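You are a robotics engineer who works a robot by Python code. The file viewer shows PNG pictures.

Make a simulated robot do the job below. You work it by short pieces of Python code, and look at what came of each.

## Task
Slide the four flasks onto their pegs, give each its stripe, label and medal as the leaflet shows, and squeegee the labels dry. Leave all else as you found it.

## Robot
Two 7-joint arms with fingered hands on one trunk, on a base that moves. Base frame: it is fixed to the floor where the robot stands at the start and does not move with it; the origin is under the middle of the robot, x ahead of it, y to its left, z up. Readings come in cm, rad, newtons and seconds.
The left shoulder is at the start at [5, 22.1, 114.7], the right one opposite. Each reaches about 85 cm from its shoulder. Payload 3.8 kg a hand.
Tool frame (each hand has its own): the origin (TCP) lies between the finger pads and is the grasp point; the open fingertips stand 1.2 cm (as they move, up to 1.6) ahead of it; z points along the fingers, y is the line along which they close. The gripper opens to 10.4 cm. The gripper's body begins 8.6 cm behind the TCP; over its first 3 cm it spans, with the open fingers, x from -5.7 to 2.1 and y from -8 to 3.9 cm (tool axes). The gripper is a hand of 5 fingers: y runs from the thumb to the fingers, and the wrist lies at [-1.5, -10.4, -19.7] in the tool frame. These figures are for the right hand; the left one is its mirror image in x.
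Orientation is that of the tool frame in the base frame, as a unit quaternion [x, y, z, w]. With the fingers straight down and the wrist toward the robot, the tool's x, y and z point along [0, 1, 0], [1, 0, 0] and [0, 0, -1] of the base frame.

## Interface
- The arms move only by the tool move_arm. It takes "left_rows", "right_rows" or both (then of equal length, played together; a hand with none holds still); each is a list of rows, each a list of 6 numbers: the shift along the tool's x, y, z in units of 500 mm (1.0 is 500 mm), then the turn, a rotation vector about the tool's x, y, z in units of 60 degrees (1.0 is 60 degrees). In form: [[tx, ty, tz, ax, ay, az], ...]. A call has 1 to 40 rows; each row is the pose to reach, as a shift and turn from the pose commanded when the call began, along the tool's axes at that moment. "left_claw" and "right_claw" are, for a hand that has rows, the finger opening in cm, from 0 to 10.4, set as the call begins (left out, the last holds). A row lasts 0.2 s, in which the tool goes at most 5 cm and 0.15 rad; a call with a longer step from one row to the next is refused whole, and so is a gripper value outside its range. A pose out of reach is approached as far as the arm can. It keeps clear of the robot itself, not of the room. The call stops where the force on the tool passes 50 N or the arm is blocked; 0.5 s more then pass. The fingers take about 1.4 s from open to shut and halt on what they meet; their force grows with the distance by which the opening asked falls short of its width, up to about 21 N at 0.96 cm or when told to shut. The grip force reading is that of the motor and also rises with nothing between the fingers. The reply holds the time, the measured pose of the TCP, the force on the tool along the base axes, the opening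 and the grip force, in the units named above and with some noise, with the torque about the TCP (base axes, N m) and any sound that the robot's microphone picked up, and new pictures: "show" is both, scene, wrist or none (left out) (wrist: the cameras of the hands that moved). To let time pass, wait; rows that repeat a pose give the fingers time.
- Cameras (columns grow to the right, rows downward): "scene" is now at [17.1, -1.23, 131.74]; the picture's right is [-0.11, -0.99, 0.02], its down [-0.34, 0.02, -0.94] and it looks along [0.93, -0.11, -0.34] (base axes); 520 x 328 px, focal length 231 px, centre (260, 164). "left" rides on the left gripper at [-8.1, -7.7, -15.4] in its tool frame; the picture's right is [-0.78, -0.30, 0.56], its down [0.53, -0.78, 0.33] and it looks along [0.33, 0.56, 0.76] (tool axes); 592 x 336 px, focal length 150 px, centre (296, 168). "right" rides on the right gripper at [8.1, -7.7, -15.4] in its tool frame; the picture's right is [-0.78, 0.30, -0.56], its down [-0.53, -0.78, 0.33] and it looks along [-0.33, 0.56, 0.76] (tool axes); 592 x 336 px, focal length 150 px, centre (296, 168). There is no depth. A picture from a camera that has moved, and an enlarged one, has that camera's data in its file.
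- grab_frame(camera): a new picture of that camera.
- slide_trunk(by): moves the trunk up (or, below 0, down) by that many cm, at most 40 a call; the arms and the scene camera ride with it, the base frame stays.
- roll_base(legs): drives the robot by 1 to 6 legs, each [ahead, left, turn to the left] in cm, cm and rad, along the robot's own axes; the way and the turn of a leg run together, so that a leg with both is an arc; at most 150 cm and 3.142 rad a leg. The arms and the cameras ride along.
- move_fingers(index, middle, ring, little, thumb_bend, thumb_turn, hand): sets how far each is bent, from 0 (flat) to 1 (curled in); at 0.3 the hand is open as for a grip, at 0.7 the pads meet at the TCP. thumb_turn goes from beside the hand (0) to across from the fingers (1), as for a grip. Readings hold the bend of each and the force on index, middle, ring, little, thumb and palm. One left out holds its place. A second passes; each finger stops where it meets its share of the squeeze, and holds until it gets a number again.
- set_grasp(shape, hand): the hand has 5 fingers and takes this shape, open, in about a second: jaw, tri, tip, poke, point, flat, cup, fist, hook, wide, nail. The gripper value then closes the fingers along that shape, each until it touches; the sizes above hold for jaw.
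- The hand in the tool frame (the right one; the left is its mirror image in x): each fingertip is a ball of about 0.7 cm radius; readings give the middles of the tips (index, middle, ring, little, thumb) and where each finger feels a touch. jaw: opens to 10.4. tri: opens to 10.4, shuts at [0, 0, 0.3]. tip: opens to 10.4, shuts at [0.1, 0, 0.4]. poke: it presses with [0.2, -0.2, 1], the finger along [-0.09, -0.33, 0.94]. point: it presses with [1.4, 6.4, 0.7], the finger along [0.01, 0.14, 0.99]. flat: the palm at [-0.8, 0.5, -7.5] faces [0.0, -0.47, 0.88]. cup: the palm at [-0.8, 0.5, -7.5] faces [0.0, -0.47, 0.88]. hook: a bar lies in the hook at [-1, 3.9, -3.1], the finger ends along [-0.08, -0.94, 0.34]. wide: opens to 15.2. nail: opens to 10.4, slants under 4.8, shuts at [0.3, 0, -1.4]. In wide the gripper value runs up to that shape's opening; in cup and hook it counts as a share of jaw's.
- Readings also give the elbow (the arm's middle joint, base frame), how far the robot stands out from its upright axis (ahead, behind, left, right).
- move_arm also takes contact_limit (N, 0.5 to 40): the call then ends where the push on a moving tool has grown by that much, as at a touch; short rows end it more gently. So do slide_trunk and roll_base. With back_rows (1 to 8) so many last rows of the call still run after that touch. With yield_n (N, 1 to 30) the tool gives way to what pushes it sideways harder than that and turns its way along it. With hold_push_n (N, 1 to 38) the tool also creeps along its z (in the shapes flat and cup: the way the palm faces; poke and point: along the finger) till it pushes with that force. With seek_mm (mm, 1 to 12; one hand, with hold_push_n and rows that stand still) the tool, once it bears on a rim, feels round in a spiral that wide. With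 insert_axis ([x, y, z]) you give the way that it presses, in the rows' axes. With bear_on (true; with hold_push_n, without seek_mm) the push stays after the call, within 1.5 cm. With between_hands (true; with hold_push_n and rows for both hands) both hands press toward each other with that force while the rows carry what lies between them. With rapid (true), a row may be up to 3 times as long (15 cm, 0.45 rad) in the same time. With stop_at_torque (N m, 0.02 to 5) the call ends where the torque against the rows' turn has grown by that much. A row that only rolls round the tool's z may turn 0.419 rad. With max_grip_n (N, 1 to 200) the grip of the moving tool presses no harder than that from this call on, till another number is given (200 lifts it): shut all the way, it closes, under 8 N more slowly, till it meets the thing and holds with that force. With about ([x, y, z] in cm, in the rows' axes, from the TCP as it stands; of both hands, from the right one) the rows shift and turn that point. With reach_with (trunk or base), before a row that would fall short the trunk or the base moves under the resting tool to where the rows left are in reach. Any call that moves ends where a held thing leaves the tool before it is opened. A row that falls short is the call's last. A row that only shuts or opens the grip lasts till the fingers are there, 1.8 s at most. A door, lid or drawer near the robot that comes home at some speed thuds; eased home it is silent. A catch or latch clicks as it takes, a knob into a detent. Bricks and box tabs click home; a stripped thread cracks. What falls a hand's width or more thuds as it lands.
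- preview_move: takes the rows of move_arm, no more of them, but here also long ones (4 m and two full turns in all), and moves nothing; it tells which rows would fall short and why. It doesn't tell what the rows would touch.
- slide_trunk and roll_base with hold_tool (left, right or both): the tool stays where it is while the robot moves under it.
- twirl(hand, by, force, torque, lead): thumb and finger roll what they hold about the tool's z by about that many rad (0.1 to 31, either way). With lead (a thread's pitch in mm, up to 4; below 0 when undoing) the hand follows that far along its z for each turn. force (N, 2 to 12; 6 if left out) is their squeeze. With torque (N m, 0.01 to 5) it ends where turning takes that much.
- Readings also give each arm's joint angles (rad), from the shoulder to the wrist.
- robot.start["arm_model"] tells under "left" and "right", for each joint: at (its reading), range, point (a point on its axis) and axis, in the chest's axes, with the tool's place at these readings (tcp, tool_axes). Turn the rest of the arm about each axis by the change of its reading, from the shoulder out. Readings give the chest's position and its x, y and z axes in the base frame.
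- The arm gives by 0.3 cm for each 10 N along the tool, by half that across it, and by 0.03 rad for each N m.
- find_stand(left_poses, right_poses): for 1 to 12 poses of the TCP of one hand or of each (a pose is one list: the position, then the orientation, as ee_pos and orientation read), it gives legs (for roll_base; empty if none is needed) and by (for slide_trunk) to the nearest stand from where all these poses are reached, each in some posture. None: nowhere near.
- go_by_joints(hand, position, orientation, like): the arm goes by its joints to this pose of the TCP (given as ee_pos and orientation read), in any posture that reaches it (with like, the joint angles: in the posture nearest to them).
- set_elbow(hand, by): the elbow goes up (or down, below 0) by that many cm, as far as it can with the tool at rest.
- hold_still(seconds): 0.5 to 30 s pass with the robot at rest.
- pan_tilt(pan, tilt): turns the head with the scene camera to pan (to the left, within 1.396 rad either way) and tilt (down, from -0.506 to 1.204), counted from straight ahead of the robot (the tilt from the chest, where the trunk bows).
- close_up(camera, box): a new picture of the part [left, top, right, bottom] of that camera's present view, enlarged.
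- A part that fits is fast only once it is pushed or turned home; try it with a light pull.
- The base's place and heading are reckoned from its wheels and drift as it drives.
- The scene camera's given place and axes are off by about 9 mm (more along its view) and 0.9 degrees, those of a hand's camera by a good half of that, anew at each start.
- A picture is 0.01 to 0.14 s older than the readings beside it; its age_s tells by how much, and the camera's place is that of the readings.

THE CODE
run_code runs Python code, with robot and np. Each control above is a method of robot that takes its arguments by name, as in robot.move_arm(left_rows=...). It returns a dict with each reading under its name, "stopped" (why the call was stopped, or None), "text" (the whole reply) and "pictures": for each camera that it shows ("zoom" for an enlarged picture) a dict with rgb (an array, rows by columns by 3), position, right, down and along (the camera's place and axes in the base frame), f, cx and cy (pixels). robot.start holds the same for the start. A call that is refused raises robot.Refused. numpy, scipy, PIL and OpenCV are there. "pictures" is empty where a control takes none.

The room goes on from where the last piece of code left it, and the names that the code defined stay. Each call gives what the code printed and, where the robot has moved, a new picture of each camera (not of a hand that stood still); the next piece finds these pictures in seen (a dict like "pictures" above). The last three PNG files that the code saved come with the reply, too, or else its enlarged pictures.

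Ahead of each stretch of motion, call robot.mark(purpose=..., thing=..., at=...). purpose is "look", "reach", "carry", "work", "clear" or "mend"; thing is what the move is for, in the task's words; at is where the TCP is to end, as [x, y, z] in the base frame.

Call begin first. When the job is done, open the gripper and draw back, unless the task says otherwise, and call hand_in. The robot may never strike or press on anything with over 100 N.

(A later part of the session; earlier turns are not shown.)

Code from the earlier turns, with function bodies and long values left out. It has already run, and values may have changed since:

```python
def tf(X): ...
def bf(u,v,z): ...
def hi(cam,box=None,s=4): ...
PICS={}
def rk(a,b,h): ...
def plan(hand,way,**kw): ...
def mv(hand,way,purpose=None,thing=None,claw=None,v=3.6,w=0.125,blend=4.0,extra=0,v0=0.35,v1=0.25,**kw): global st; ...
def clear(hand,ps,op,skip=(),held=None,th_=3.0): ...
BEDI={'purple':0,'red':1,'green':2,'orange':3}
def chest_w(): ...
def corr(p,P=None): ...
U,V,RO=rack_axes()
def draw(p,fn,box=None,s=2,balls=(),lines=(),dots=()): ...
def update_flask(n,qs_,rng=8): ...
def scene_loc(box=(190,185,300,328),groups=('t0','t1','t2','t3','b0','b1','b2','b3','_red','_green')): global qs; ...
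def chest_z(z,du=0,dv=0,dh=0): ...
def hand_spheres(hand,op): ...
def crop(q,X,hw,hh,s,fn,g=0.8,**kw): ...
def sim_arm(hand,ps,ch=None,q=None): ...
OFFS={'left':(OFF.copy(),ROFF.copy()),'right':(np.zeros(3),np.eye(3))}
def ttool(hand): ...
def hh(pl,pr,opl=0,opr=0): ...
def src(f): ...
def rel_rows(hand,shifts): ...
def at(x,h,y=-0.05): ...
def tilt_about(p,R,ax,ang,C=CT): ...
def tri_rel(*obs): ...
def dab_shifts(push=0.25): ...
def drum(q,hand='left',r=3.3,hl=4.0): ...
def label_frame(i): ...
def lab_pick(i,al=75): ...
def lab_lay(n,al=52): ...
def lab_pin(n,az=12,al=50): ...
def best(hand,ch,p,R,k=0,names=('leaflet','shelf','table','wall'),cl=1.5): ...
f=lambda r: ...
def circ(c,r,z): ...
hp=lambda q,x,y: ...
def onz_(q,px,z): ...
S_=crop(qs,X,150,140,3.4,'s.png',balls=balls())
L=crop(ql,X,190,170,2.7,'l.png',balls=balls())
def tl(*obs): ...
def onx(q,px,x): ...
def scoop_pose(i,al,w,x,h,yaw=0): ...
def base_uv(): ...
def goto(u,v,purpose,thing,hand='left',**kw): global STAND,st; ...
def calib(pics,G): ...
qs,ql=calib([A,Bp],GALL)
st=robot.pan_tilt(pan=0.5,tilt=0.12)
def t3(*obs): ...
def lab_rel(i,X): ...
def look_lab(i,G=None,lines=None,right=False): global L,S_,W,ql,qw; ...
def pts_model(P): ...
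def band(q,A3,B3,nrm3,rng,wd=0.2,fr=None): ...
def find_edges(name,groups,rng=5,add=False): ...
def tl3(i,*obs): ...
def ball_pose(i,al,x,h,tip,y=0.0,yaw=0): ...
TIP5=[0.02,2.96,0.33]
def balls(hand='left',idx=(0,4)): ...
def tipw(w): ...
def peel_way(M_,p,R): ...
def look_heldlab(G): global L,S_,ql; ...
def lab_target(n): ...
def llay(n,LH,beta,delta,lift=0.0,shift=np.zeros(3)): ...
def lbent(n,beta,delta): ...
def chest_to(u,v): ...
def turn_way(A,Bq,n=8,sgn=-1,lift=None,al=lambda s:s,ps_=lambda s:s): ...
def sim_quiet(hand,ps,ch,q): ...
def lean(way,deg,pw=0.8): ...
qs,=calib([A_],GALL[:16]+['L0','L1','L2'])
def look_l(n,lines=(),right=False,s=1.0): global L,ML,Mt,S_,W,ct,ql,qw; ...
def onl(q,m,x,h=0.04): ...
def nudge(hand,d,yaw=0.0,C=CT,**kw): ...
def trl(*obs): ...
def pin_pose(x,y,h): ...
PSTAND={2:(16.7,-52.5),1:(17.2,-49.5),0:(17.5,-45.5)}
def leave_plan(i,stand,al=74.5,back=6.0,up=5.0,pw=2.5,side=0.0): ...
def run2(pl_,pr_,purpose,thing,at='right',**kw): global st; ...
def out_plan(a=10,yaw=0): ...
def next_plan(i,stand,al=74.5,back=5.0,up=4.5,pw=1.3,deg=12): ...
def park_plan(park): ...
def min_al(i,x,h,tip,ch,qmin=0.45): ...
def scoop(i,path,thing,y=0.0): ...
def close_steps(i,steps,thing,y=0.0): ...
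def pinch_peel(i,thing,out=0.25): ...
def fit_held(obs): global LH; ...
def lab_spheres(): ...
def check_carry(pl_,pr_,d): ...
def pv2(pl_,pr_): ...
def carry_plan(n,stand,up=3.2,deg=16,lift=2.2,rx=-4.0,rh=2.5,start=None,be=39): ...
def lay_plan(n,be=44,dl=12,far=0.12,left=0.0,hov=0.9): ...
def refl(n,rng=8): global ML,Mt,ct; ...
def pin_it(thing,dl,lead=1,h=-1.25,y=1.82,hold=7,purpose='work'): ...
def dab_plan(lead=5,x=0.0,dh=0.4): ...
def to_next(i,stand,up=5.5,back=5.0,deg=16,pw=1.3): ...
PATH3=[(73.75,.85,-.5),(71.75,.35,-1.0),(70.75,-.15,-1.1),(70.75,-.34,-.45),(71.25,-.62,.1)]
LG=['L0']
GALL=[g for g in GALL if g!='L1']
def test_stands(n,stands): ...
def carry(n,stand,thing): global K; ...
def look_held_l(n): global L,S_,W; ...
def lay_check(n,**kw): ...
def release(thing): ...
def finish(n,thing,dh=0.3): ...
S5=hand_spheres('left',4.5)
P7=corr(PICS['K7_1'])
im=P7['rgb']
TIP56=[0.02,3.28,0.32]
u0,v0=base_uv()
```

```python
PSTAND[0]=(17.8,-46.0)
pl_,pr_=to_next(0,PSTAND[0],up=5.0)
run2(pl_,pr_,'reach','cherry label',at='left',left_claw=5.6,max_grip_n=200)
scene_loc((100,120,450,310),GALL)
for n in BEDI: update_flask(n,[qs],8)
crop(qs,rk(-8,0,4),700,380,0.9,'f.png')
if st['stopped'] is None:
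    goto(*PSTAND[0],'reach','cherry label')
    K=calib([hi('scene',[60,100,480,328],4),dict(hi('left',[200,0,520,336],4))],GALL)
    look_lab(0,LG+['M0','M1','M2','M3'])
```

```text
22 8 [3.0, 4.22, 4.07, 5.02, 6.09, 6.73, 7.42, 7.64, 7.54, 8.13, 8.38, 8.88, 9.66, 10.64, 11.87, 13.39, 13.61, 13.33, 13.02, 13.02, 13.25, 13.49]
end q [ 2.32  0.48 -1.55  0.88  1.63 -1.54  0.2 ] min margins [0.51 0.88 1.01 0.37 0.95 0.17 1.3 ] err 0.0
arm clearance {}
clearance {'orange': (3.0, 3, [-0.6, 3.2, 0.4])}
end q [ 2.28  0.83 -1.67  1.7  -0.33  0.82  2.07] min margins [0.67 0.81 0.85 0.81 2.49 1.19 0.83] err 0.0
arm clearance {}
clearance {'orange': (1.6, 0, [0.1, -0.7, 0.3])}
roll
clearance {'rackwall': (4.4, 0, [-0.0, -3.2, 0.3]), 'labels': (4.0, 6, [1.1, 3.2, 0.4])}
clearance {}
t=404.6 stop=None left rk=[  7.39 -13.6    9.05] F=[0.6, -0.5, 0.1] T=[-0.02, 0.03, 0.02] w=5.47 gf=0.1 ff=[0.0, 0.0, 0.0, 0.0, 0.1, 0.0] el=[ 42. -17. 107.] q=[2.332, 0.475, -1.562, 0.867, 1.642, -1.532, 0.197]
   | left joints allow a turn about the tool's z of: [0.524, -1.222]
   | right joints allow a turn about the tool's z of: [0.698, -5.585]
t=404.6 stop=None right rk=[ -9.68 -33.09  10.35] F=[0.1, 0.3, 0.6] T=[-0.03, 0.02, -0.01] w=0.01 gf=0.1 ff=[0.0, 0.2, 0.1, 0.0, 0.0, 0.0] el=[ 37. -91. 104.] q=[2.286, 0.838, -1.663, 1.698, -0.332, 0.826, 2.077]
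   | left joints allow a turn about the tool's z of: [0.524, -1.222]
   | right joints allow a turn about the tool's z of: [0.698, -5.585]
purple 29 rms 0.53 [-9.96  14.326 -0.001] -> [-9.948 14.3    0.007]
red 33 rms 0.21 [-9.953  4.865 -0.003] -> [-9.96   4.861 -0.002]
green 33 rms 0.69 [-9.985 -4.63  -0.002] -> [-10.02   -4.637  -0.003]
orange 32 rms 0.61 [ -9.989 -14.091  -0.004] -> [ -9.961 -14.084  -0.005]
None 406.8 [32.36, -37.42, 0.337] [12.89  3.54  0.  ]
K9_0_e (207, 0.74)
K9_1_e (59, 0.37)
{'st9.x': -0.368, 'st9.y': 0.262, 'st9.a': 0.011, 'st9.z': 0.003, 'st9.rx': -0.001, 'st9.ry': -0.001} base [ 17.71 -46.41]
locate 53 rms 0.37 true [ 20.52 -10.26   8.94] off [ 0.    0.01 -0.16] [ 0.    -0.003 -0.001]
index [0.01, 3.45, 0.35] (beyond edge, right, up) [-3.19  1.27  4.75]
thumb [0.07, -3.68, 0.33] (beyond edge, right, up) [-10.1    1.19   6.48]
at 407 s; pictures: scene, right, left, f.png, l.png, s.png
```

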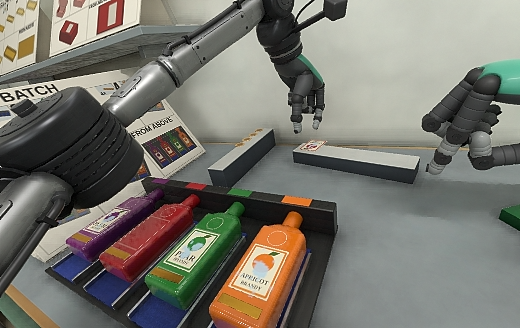

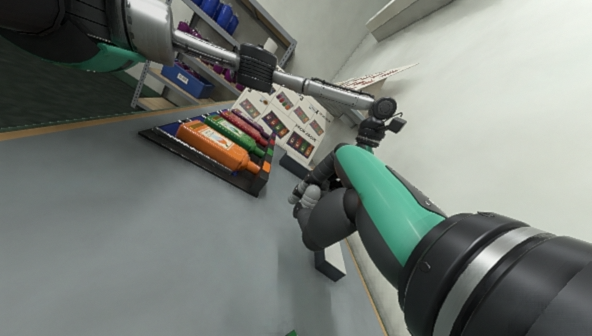

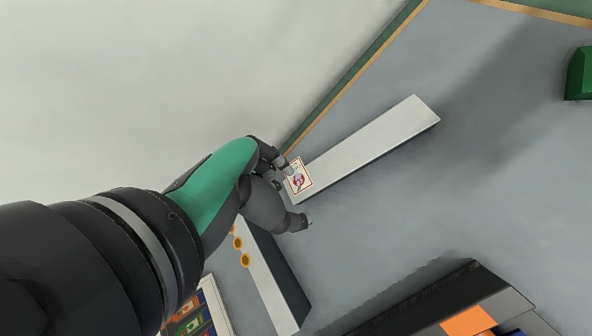

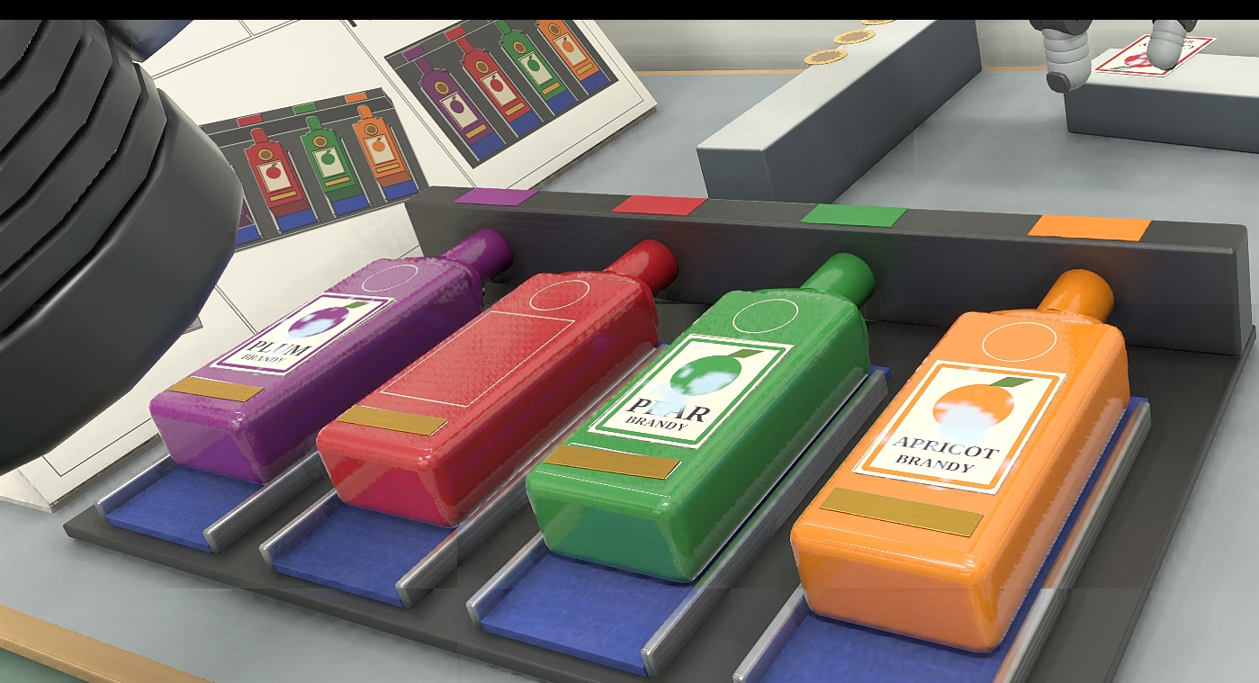

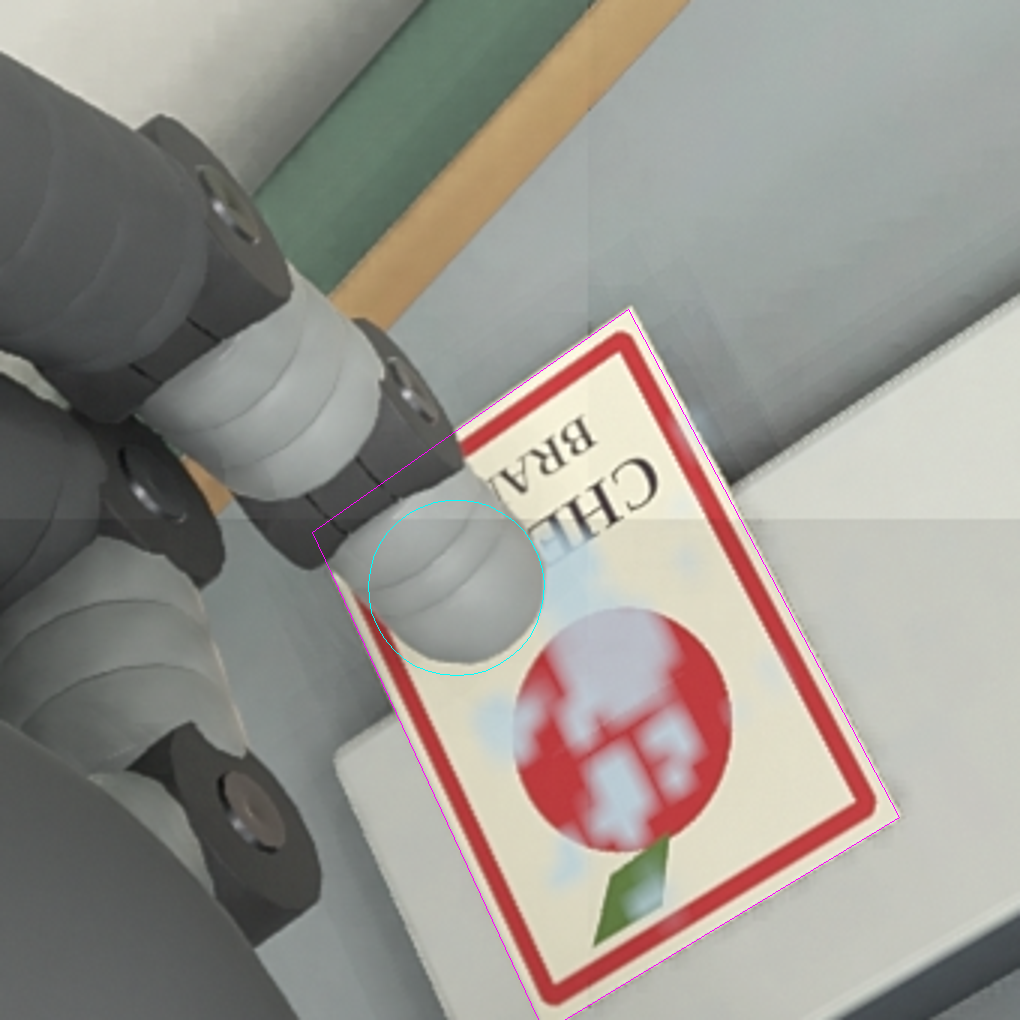

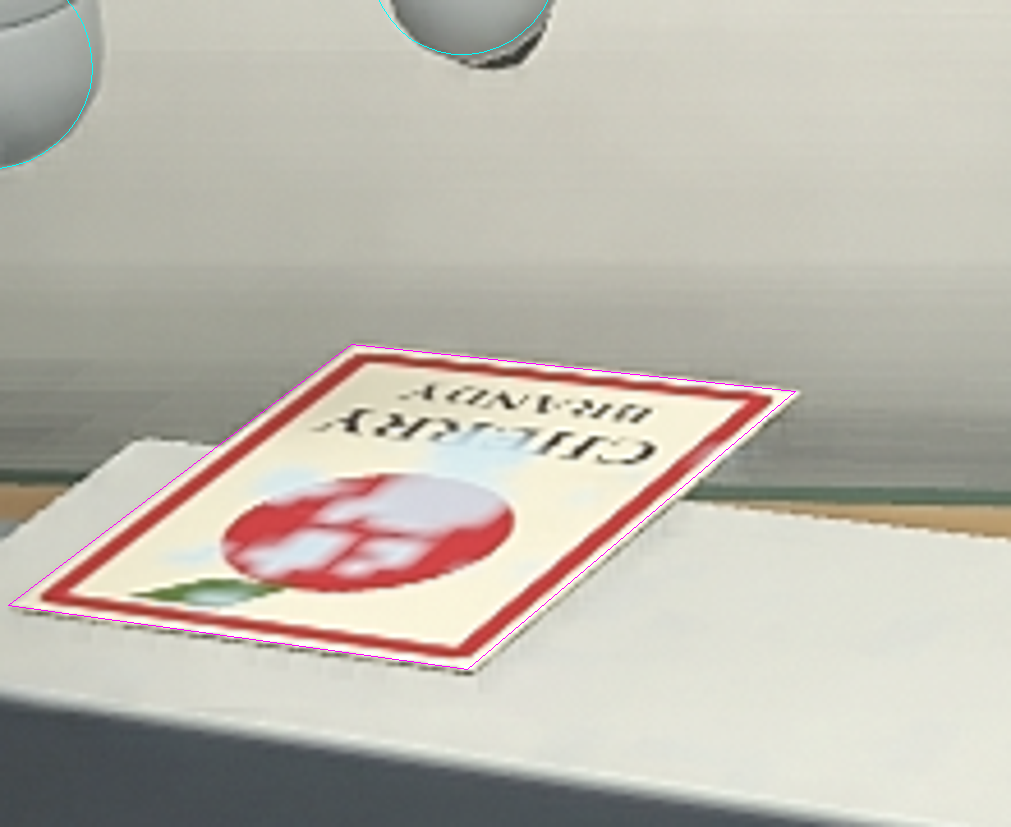

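```python
TIP5_old=TIP5; TIP5=[0.02,3.2,0.31]; ch=chest_w()
for al,x,h in [(0,1.0,2.4),(0,1.0,.3)]+PATH3:
    a=min_al(0,x,h,TIP5,ch); p,R=ball_pose(0,a+0.4,x,h,TIP5); p=p+OFFS['left'][0]
    X=p+S5[:,:3]@R.T; uu_=np.array([tf(a_)[0] for a_ in X])+S5[:,3]
    print((x,h),a,'thumb',lab_rel(0,p+R@np.array(st['left_fingertips'][4])),'max u',uu_.max().round(1))
for w_,x,h in ((4.5,-.3,.1),(2.9,-.3,.2),(1.3,-.40,.45),(1.3,-.15,.45)):
    a=min_al(0,x,h,tipw(w_),ch); p,R=ball_pose(0,a+0.4,x,h,tipw(w_)); X=p+OFFS['left'][0]+S5[:,:3]@R.T; uu_=np.array([tf(a_)[0] for a_ in X])+S5[:,3]; print((w_,x,h),a,uu_.max().round(1))
```

```text
(1.0, 2.4) 77.5 thumb [-5.73 -0.05  3.83] max u 100.2
(1.0, 0.3) 76.0 thumb [-5.69 -0.05  1.91] max u 100.4
(0.85, -0.5) 75.0 thumb [-5.81 -0.05  1.22] max u 100.5
(0.35, -1.0) 73.5 thumb [-6.26 -0.05  0.9 ] max u 100.3
(-0.15, -1.1) 72.5 thumb [-6.73 -0.05  0.91] max u 100.0
(-0.34, -0.45) 72.5 thumb [-6.92 -0.05  1.56] max u 99.8
(-0.62, 0.1) 72.25 thumb [-7.19 -0.05  2.14] max u 99.5
(4.5, -0.3, 0.1) 73.75 100.0
(2.9, -0.3, 0.2) 75.5 100.5
(1.3, -0.4, 0.45) 77.0 100.9
(1.3, -0.15, 0.45) 77.75 101.0
at 407 s; pictures: none, as the robot has not moved
```

```python
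H1=ball_pose(0,78,1.05,2.4,TIP5); H2=ball_pose(0,76.6,1.0,0.3,TIP5)
way=[(*H1,1.8),H2]
ps,_=plan('left',way,v=2.0); sim_arm('left',ps)
mv('left',way,'reach','cherry label',v=2.0,v1=0.2,contact_limit=6)
look_lab(0,LG+['M0','M1','M2','M3'])
```

```text
end q [ 2.24  0.29 -1.57  0.52  1.63 -1.44  0.02] min margins [0.64 0.69 0.99 0.48 1.22 0.49 2.83] err 0.0
arm clearance {'green': (5.5, 5, 2)}
t=410.2 stop=None left rk=[24.92 -9.93  4.49] F=[0.2, -0.8, 0.0] T=[0.0, 0.0, 0.01] w=5.47 gf=0.0 ff=[0.0, 0.0, 0.1, 0.0, 0.0, 0.0] el=[ 57. -18. 105.] q=[2.231, 0.312, -1.546, 0.553, 1.606, -1.44, 0.035]
   | left joints allow a turn about the tool's z of: [0.175, -0.873]
   rows 6 err [-0.17  0.07 -0.03] [-0.001 -0.008 -0.003]
locate 53 rms 0.28 true [ 25.04 -10.     4.44] off [ 0.12 -0.07 -0.06] [-0.003 -0.002 -0.003]
index [0.01, 3.45, 0.35] (beyond edge, right, up) [1.19 0.06 0.29]
thumb [0.07, -3.68, 0.33] (beyond edge, right, up) [-5.75 -0.04  1.92]
at 410 s; pictures: scene, left, l.png, s.png
```

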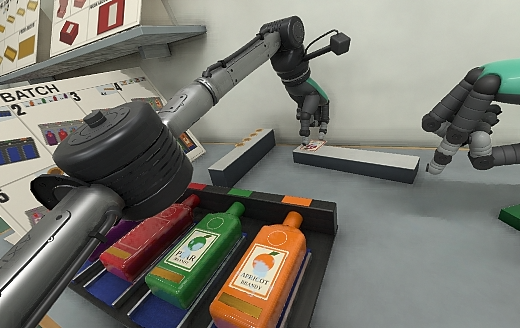

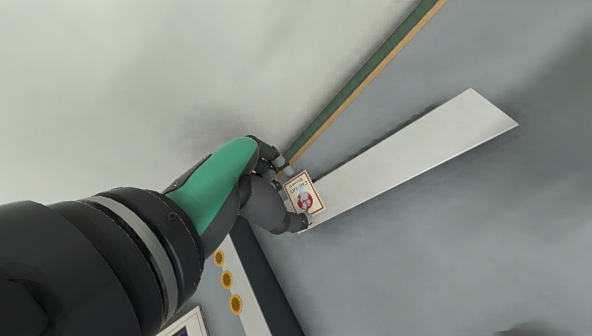

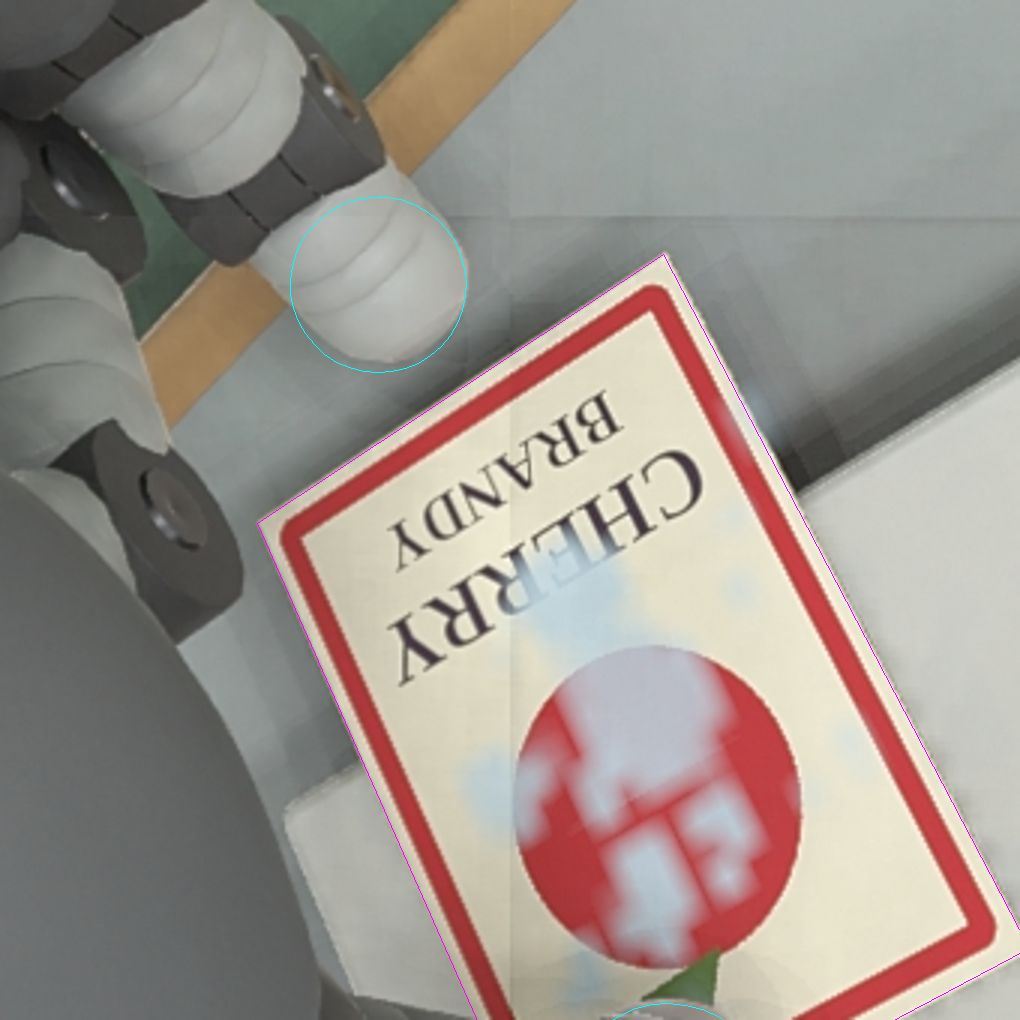

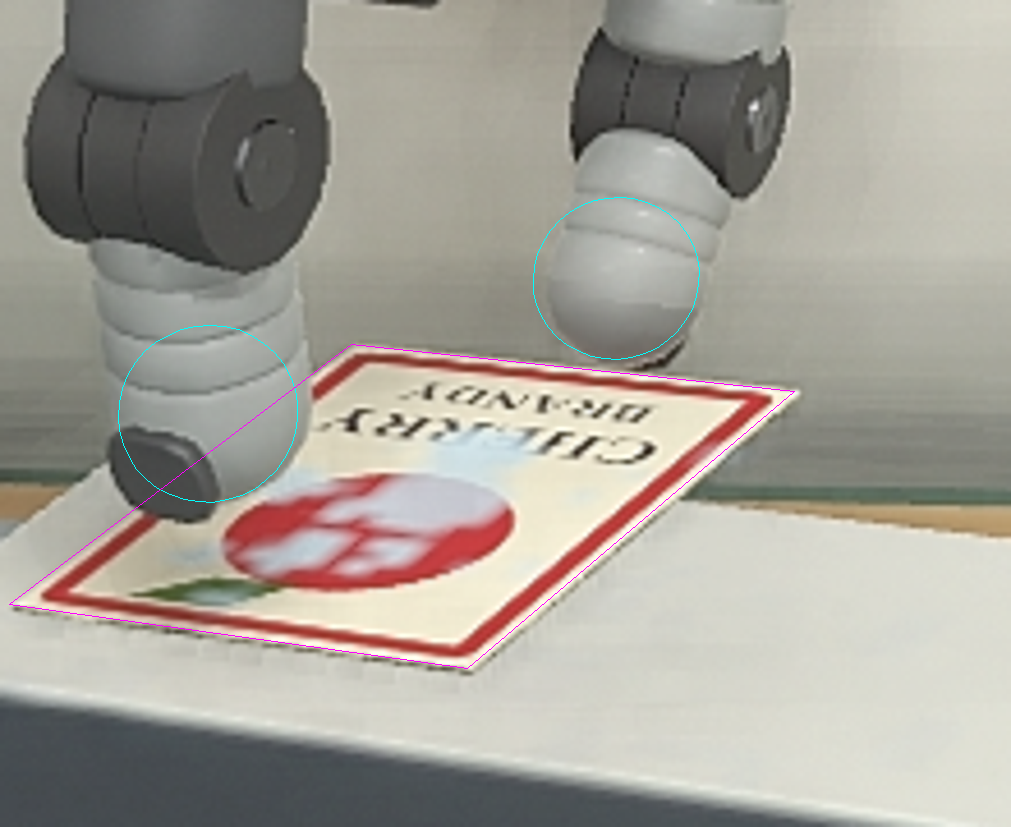

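```python
PATH4=[(75.2,.8,-.5),(73.6,.3,-1.0),(72.6,-.22,-1.1),(72.7,-.42,-.45),(73,-.64,.1)]
scoop(0,PATH4,'cherry label')
```

```text
end q [ 2.24  0.3  -1.55  0.54  1.61 -1.51  0.03] min margins [0.73 0.67 1.01 0.44 1.25 0.5  2.97] err 0.0
arm clearance {'green': (5.0, 2, 2)}
t=411.9 stop=None left rk=[23.42 -9.75  4.57] F=[0.3, 1.0, 0.6] T=[0.01, -0.02, 0.01] w=5.5 gf=0.0 ff=[0.1, 0.0, 0.0, 0.1, 0.0, 0.0] el=[ 57. -18. 105.] q=[2.236, 0.288, -1.545, 0.515, 1.6, -1.524, 0.026]
   | left joints allow a turn about the tool's z of: [0.175, -0.873]
   rows 7 err [-0.03 -0.18  0.16] [-0.001  0.01   0.005]
locate 18 rms 0.33 true [23.55 -9.78  4.57] off [ 0.14 -0.03 -0.  ] [-0.    -0.003 -0.002]
index [0.01, 3.45, 0.35] (beyond edge, right, up) [-0.4   0.12  0.17]
thumb [0.07, -3.68, 0.33] (beyond edge, right, up) [-7.2   0.1   2.33]
at 412 s; pictures: scene, left, l.png, s.png
```

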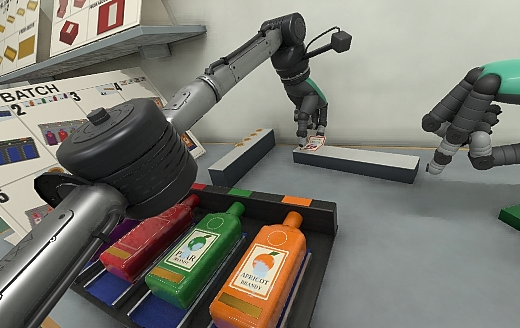

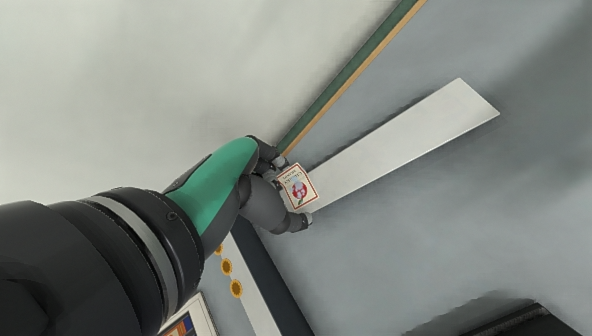

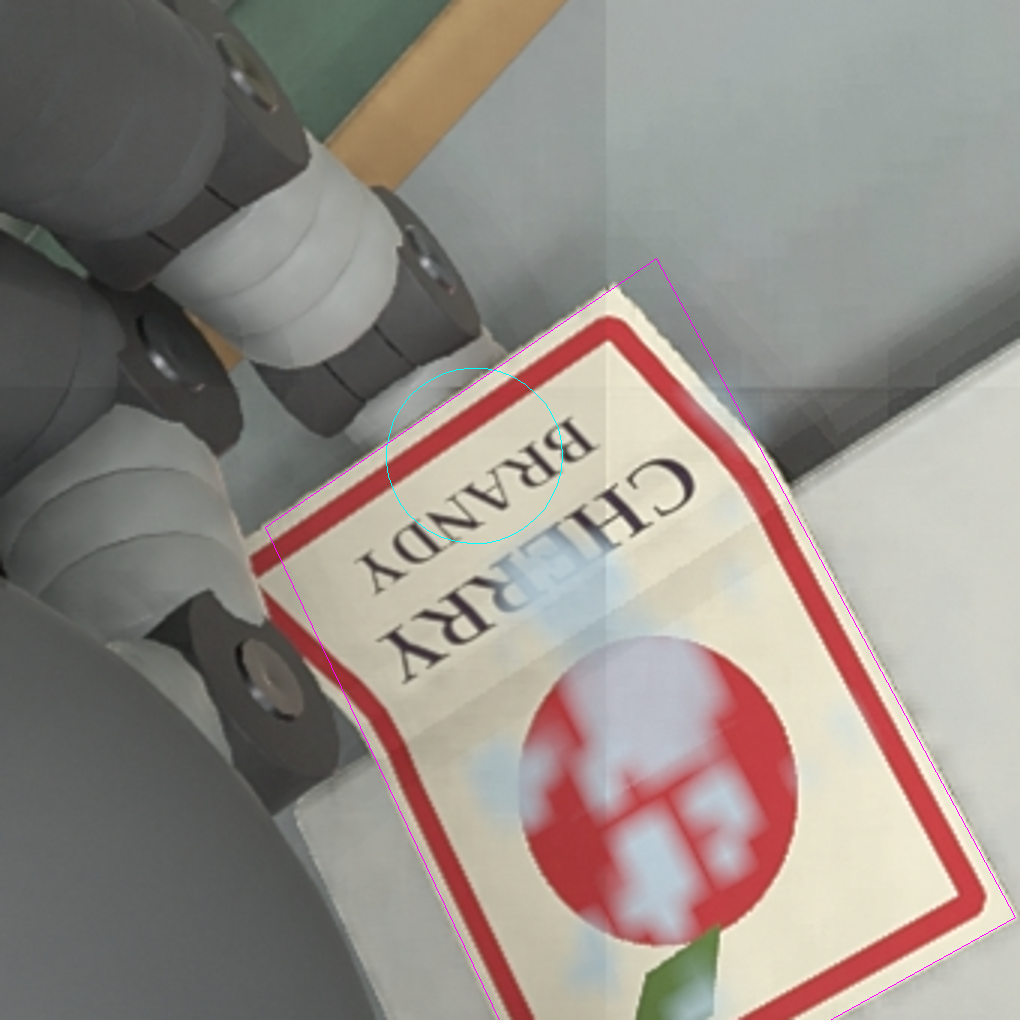

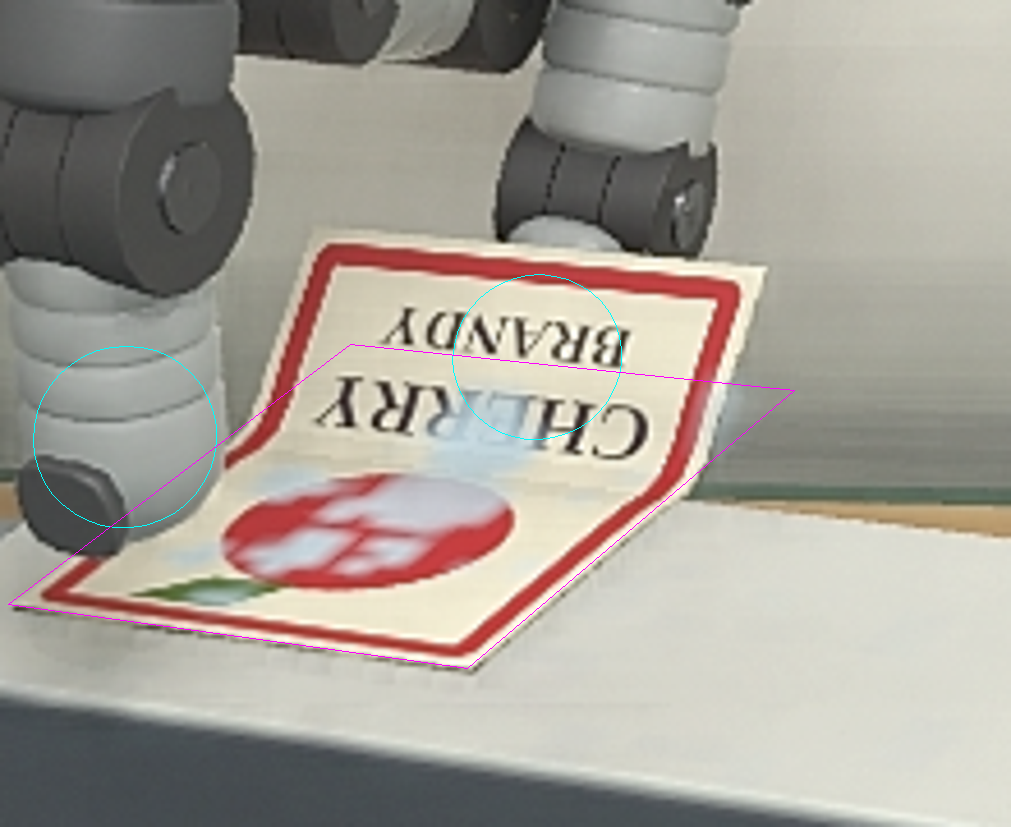

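```python
close_steps(0,[(4.5,74.6,-.3,.1),(2.9,76.3,-.32,.2),(1.3,78,-.42,.45)],'cherry label')
p,R=ttool('left'); print('TCP rel',lab_rel(0,p))
if np.linalg.norm(st['left_wrist_force'])<3:
    pinch_peel(0,'cherry label',out=0.15)
    LG=[]; GALL=[g for g in GALL if g!='L0']
    look_heldlab(LG+['t1','t2','t3','_orange','_green','M0','M1','M2','M3'])
```

```text
t=412.8 stop=None left rk=[24.16 -9.54  4.04] F=[1.1, 0.0, -0.6] T=[0.0, -0.02, 0.0] w=4.27 gf=0.1 ff=[0.2, 0.0, 0.1, 0.0, 0.1, 0.0] el=[ 57. -18. 105.] q=[2.225, 0.318, -1.538, 0.562, 1.592, -1.478, 0.037]
   | left joints allow a turn about the tool's z of: [0.175, -0.873]
   rows 2 err [ 0.01  0.25 -0.13] [ 0.003  0.001 -0.003]
t=413.7 stop=None left rk=[ 24.83 -10.03   4.05] F=[0.2, -0.2, -1.3] T=[-0.02, 0.01, -0.02] w=2.94 gf=0.0 ff=[0.0, 0.1, 0.1, 0.1, 0.0, 0.0] el=[ 57. -18. 105.] q=[2.218, 0.316, -1.529, 0.564, 1.587, -1.445, 0.045]
   | left joints allow a turn about the tool's z of: [0.175, -0.873]
   rows 2 err [-0.03 -0.09  0.04] [-0.003 -0.007  0.003]
t=414.6 stop=None left rk=[ 25.52 -10.06   3.98] F=[0.0, 0.4, -0.6] T=[-0.01, 0.02, 0.03] w=1.27 gf=0.0 ff=[0.2, 0.0, 0.1, 0.1, 0.0, 0.0] el=[ 57. -18. 104.] q=[2.215, 0.295, -1.525, 0.527, 1.58, -1.422, 0.028]
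   | left joints allow a turn about the tool's z of: [0.175, -0.873]
   rows 2 err [ 0.02  0.02 -0.06] [-0.002  0.007  0.001]
TCP rel [-1.46 -0.01  0.96]
t=416.5 stop=None left rk=[ 25.52 -10.24   4.02] F=[-0.8, 1.6, 1.2] T=[-0.02, 0.03, 0.04] w=0.0 gf=3.7 ff=[3.8, 0.1, 0.1, 0.0, 5.1, 0.1] el=[ 57. -19. 104.] q=[2.215, 0.279, -1.524, 0.501, 1.58, -1.424, 0.017]
   | left_mean force: [-0.56, 0.67, 0.79]
   | left_touch: [[-0.09, 0.11, 0.27], -, -, -, [0.02, -0.08, 0.49]]
   | right_mean force: [-0.25, 0.09, -0.08]
   | left joints allow a turn about the tool's z of: [0.175, -0.698]
   rows 5 err [-0.15 -0.15  0.04] [ 0.    -0.003  0.   ]
[-0.15, 0.61, 0.54] [0.07, -0.61, 0.42]
t=418.5 stop=None left rk=[23.2  -9.5   9.26] F=[-0.7, 1.4, 0.0] T=[0.0, 0.0, -0.01] w=0.0 gf=3.9 ff=[4.3, 0.1, 0.1, 0.0, 4.8, 0.2] el=[ 56. -16. 107.] q=[2.316, 0.353, -1.557, 0.621, 1.628, -1.504, 0.072]
   | left_touch: [[-0.05, -0.08, 0.36], -, -, -, [-0.05, 0.04, 0.36]]
   | left joints allow a turn about the tool's z of: [0.175, -0.873]
   rows 8 err [ 0.31  0.15 -0.06] [-0. -0. -0.]
locate 41 rms 0.3 true [23.3  -9.75  9.24] off [ 0.09 -0.25 -0.02] [ 0.001  0.001 -0.   ]
at 418 s; pictures: scene, left, l.png, s.png
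```

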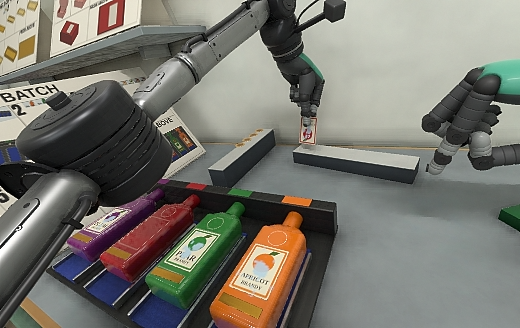

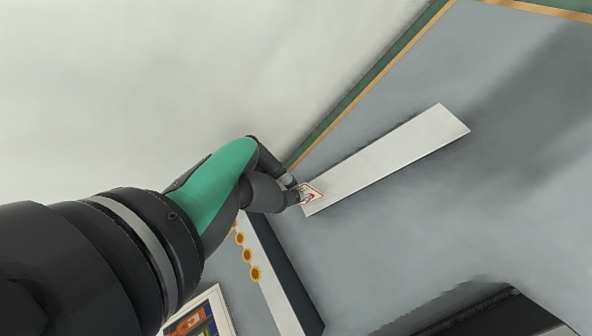

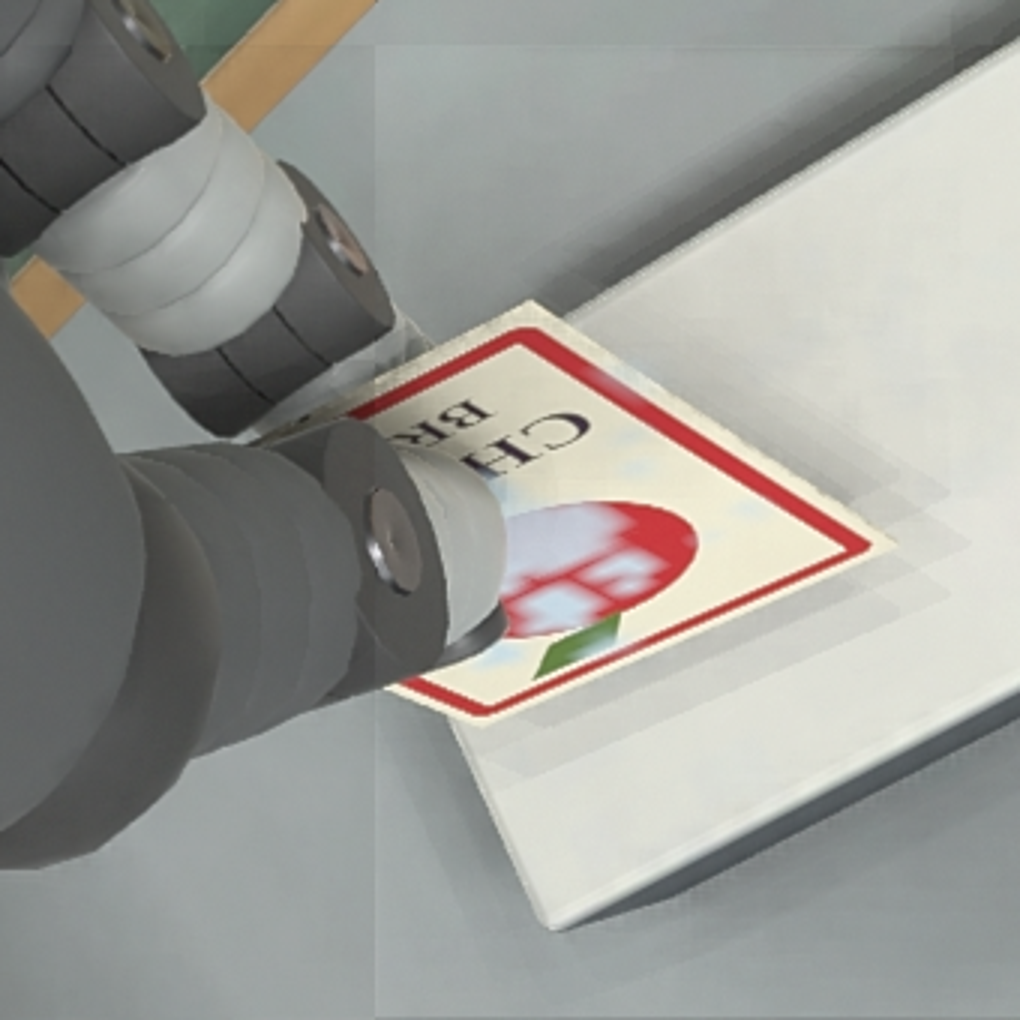

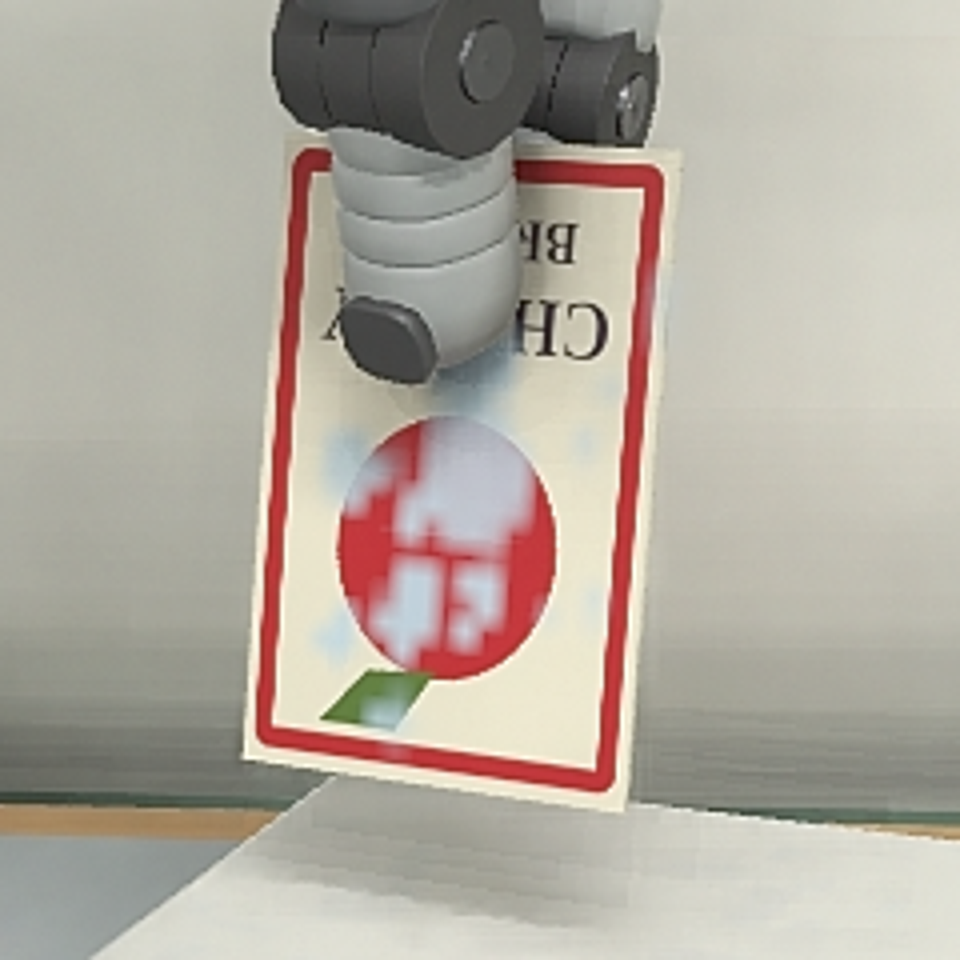

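```python
fit_held([(qs,'BL',S_(683,150)),(qs,'FL',S_(288,135)),(qs,'BR',S_(625,812)),(qs,'FR',S_(243,759)),(ql,'BL',L(530,298)),(ql,'BR',L(897,545)),(ql,'FR',L(482,727))])
test_stands('red',[(4,-40),(5,-38),(5,-35),(5,-32)])
pl_,pr_,d=carry_plan('red',(5,-36)); check_carry(pl_,pr_,d)
```

```text
plate rms 0.51 sd [0.2 0.2 0.1] [0.01 0.01 0.01]
LH rot vs nominal [-1.8 -3.9  0.3] t [ 0.09 -0.28  2.13] nominal [-0.   -0.32  2.19]
scene BL [0.6 0.6] scene FL [ 0.9 -0.1] scene BR [ 0.4 -0. ] scene FR [ 0.6 -0.3] left BL [-0.6  0.7] left BR [-0.3 -0.1] left FR [-0.   0.7] 
4 -40 [(0.22, 85, [2.68, 1.14, -1.81, 1.85, 1.96, -1.78, -2.33]), (0.22, 85, [2.64, 1.16, -1.81, 1.88, 1.96, -1.79, -2.32])] R 0.41 110 [ 2.12  0.01 -1.6   1.12 -0.52  0.57  2.2 ]
5 -38 [(0.22, 90, [2.75, 1.11, -1.88, 1.9, 2.01, -1.75, -2.28]), (0.24, 90, [2.73, 1.13, -1.88, 1.93, 2.01, -1.75, -2.27])] R 0.5 105 [ 2.07  0.1  -1.54  1.25 -0.68  0.57  2.3 ]
5 -35 [(0.26, 95, [2.71, 1.05, -1.84, 1.91, 2.02, -1.72, -2.21]), (0.28, 95, [2.69, 1.07, -1.84, 1.94, 2.03, -1.72, -2.19])] R 0.6 105 [ 2.09  0.2  -1.56  1.35 -0.64  0.56  2.28]
5 -32 [(0.29, 100, [2.67, 0.98, -1.79, 1.91, 2.03, -1.7, -2.13]), (0.31, 100, [2.65, 0.99, -1.8, 1.94, 2.04, -1.7, -2.12])] R 0.7 105 [ 2.1   0.3  -1.58  1.43 -0.59  0.57  2.24]
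23 24 [15.14, 15.14, 15.51, 15.82, 16.19, 16.83, 16.06, 14.82, 13.76, 12.92, 12.41, 12.05, 11.62, 11.05, 10.83, 9.93, 8.94, 7.75, 6.71, 5.57, 4.48, 4.2, 4.25, 3.38]
end q [ 2.4   1.06 -1.38  1.88  1.91 -1.92 -2.16] min margins [0.54 0.77 1.02 0.6  0.95 0.09 0.84] err 0.0
arm clearance {}
clearance {'labels': (1.5, 0, [2.2, -0.4, 5.0])}
end q [ 2.3   0.26 -1.68  1.35 -0.34  0.61  2.18] min margins [0.67 0.66 0.89 0.82 2.52 1.18 0.82] err 0.0
arm clearance {}
clearance {}
roll:
clearance {'rackwall': (2.9, 3, [2.2, -0.4, 5.0]), 'greenneck': (4.3, 3, [2.2, -0.4, 5.0]), 'green': (3.8, 5, [2.2, -0.4, 5.0]), 'red': (3.7, 8, [2.2, -0.4, 5.0]), 'redneck': (4.3, 5, [-2.0, -0.8, 5.0])}
clearance {'rackwall': (4.4, 3, [0.1, -0.7, 0.3])}
at 418 s; pictures: none, as the robot has not moved
```

```python
carry('red',(5,-37),'cherry label')
```

```text
23 24 [15.16, 15.19, 15.59, 15.94, 16.35, 17.02, 16.3, 15.12, 14.12, 13.34, 12.87, 12.57, 12.16, 11.66, 10.46, 9.01, 7.67, 6.58, 5.73, 4.89, 4.14, 4.11, 4.17, 3.38]
end q [ 2.4   1.08 -1.38  1.87  1.91 -1.92 -2.19] min margins [0.54 0.77 1.02 0.6  0.96 0.08 0.81] err 0.0
arm clearance {}
clearance {'labels': (1.5, 0, [2.2, -0.4, 5.0])}
end q [ 2.29  0.23 -1.68  1.33 -0.34  0.6   2.18] min margins [0.67 0.63 0.89 0.82 2.52 1.18 0.82] err 0.0
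arm clearance {}
clearance {}
roll:
clearance {'rackwall': (2.9, 3, [2.2, -0.4, 5.0]), 'greenneck': (4.3, 3, [2.2, -0.4, 5.0]), 'green': (3.8, 5, [2.2, -0.4, 5.0]), 'red': (3.7, 8, [2.2, -0.4, 5.0]), 'redneck': (4.3, 5, [-2.0, -0.8, 5.0])}
clearance {'rackwall': (4.4, 3, [0.1, -0.7, 0.3])}
t=423.7 stop=None left rk=[ 1.07 -4.5  11.21] F=[0.6, -0.6, -0.3] T=[0.03, 0.0, 0.04] w=0.0 gf=3.9 ff=[4.4, 0.0, 0.0, 0.0, 4.8, 0.1] el=[ 44.   1. 104.] q=[2.417, 1.082, -1.377, 1.883, 1.911, -1.929, -2.185]
   | left_touch: [[-0.11, 0.08, 0.42], -, -, -, [-0.11, 0.05, 0.42]]
   | left joints allow a turn about the tool's z of: [1.047, -2.443]
   | right joints allow a turn about the tool's z of: [0.873, -0.873]
t=423.7 stop=None right rk=[ 4.69 -8.87 10.84] F=[0.4, 1.0, -0.2] T=[-0.03, -0.03, -0.02] w=0.01 gf=0.2 ff=[0.0, 0.1, 0.0, 0.0, 0.0, 0.1] el=[ 57. -72. 106.] q=[2.299, 0.232, -1.67, 1.326, -0.356, 0.607, 2.196]
   | left_touch: [[-0.11, 0.08, 0.42], -, -, -, [-0.11, 0.05, 0.42]]
   | left joints allow a turn about the tool's z of: [1.047, -2.443]
   | right joints allow a turn about the tool's z of: [0.873, -0.873]
None 425.5 [17.48, -32.76, 0.341] [-12.69   9.41   0.  ]
K10_0_e (157, 0.81)
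K10_1_e (159, 0.68)
{'st10.x': -0.525, 'st10.y': 0.254, 'st10.a': 0.01, 'st10.z': 0.014, 'st10.rx': -0.0, 'st10.ry': -0.002} base [  5.13 -36.97]
locate 103 rms 0.48 true [-11.79   4.95  11.2 ] off [ 0.06 -0.02 -0.12] [ 0.002  0.001 -0.   ]
locate 82 rms 0.44 true [-8.19  0.58 10.93] off [ 0.03  0.   -0.02] [ 0.    -0.004 -0.005]
right tip (left,far,down) [-4.11  1.96 -6.34]
red 98 rms 0.37 [-9.96   4.861 -0.002] -> [-9.966  4.855 -0.004]
at 426 s; pictures: scene, right, left, l.png, w.png, s.png
```

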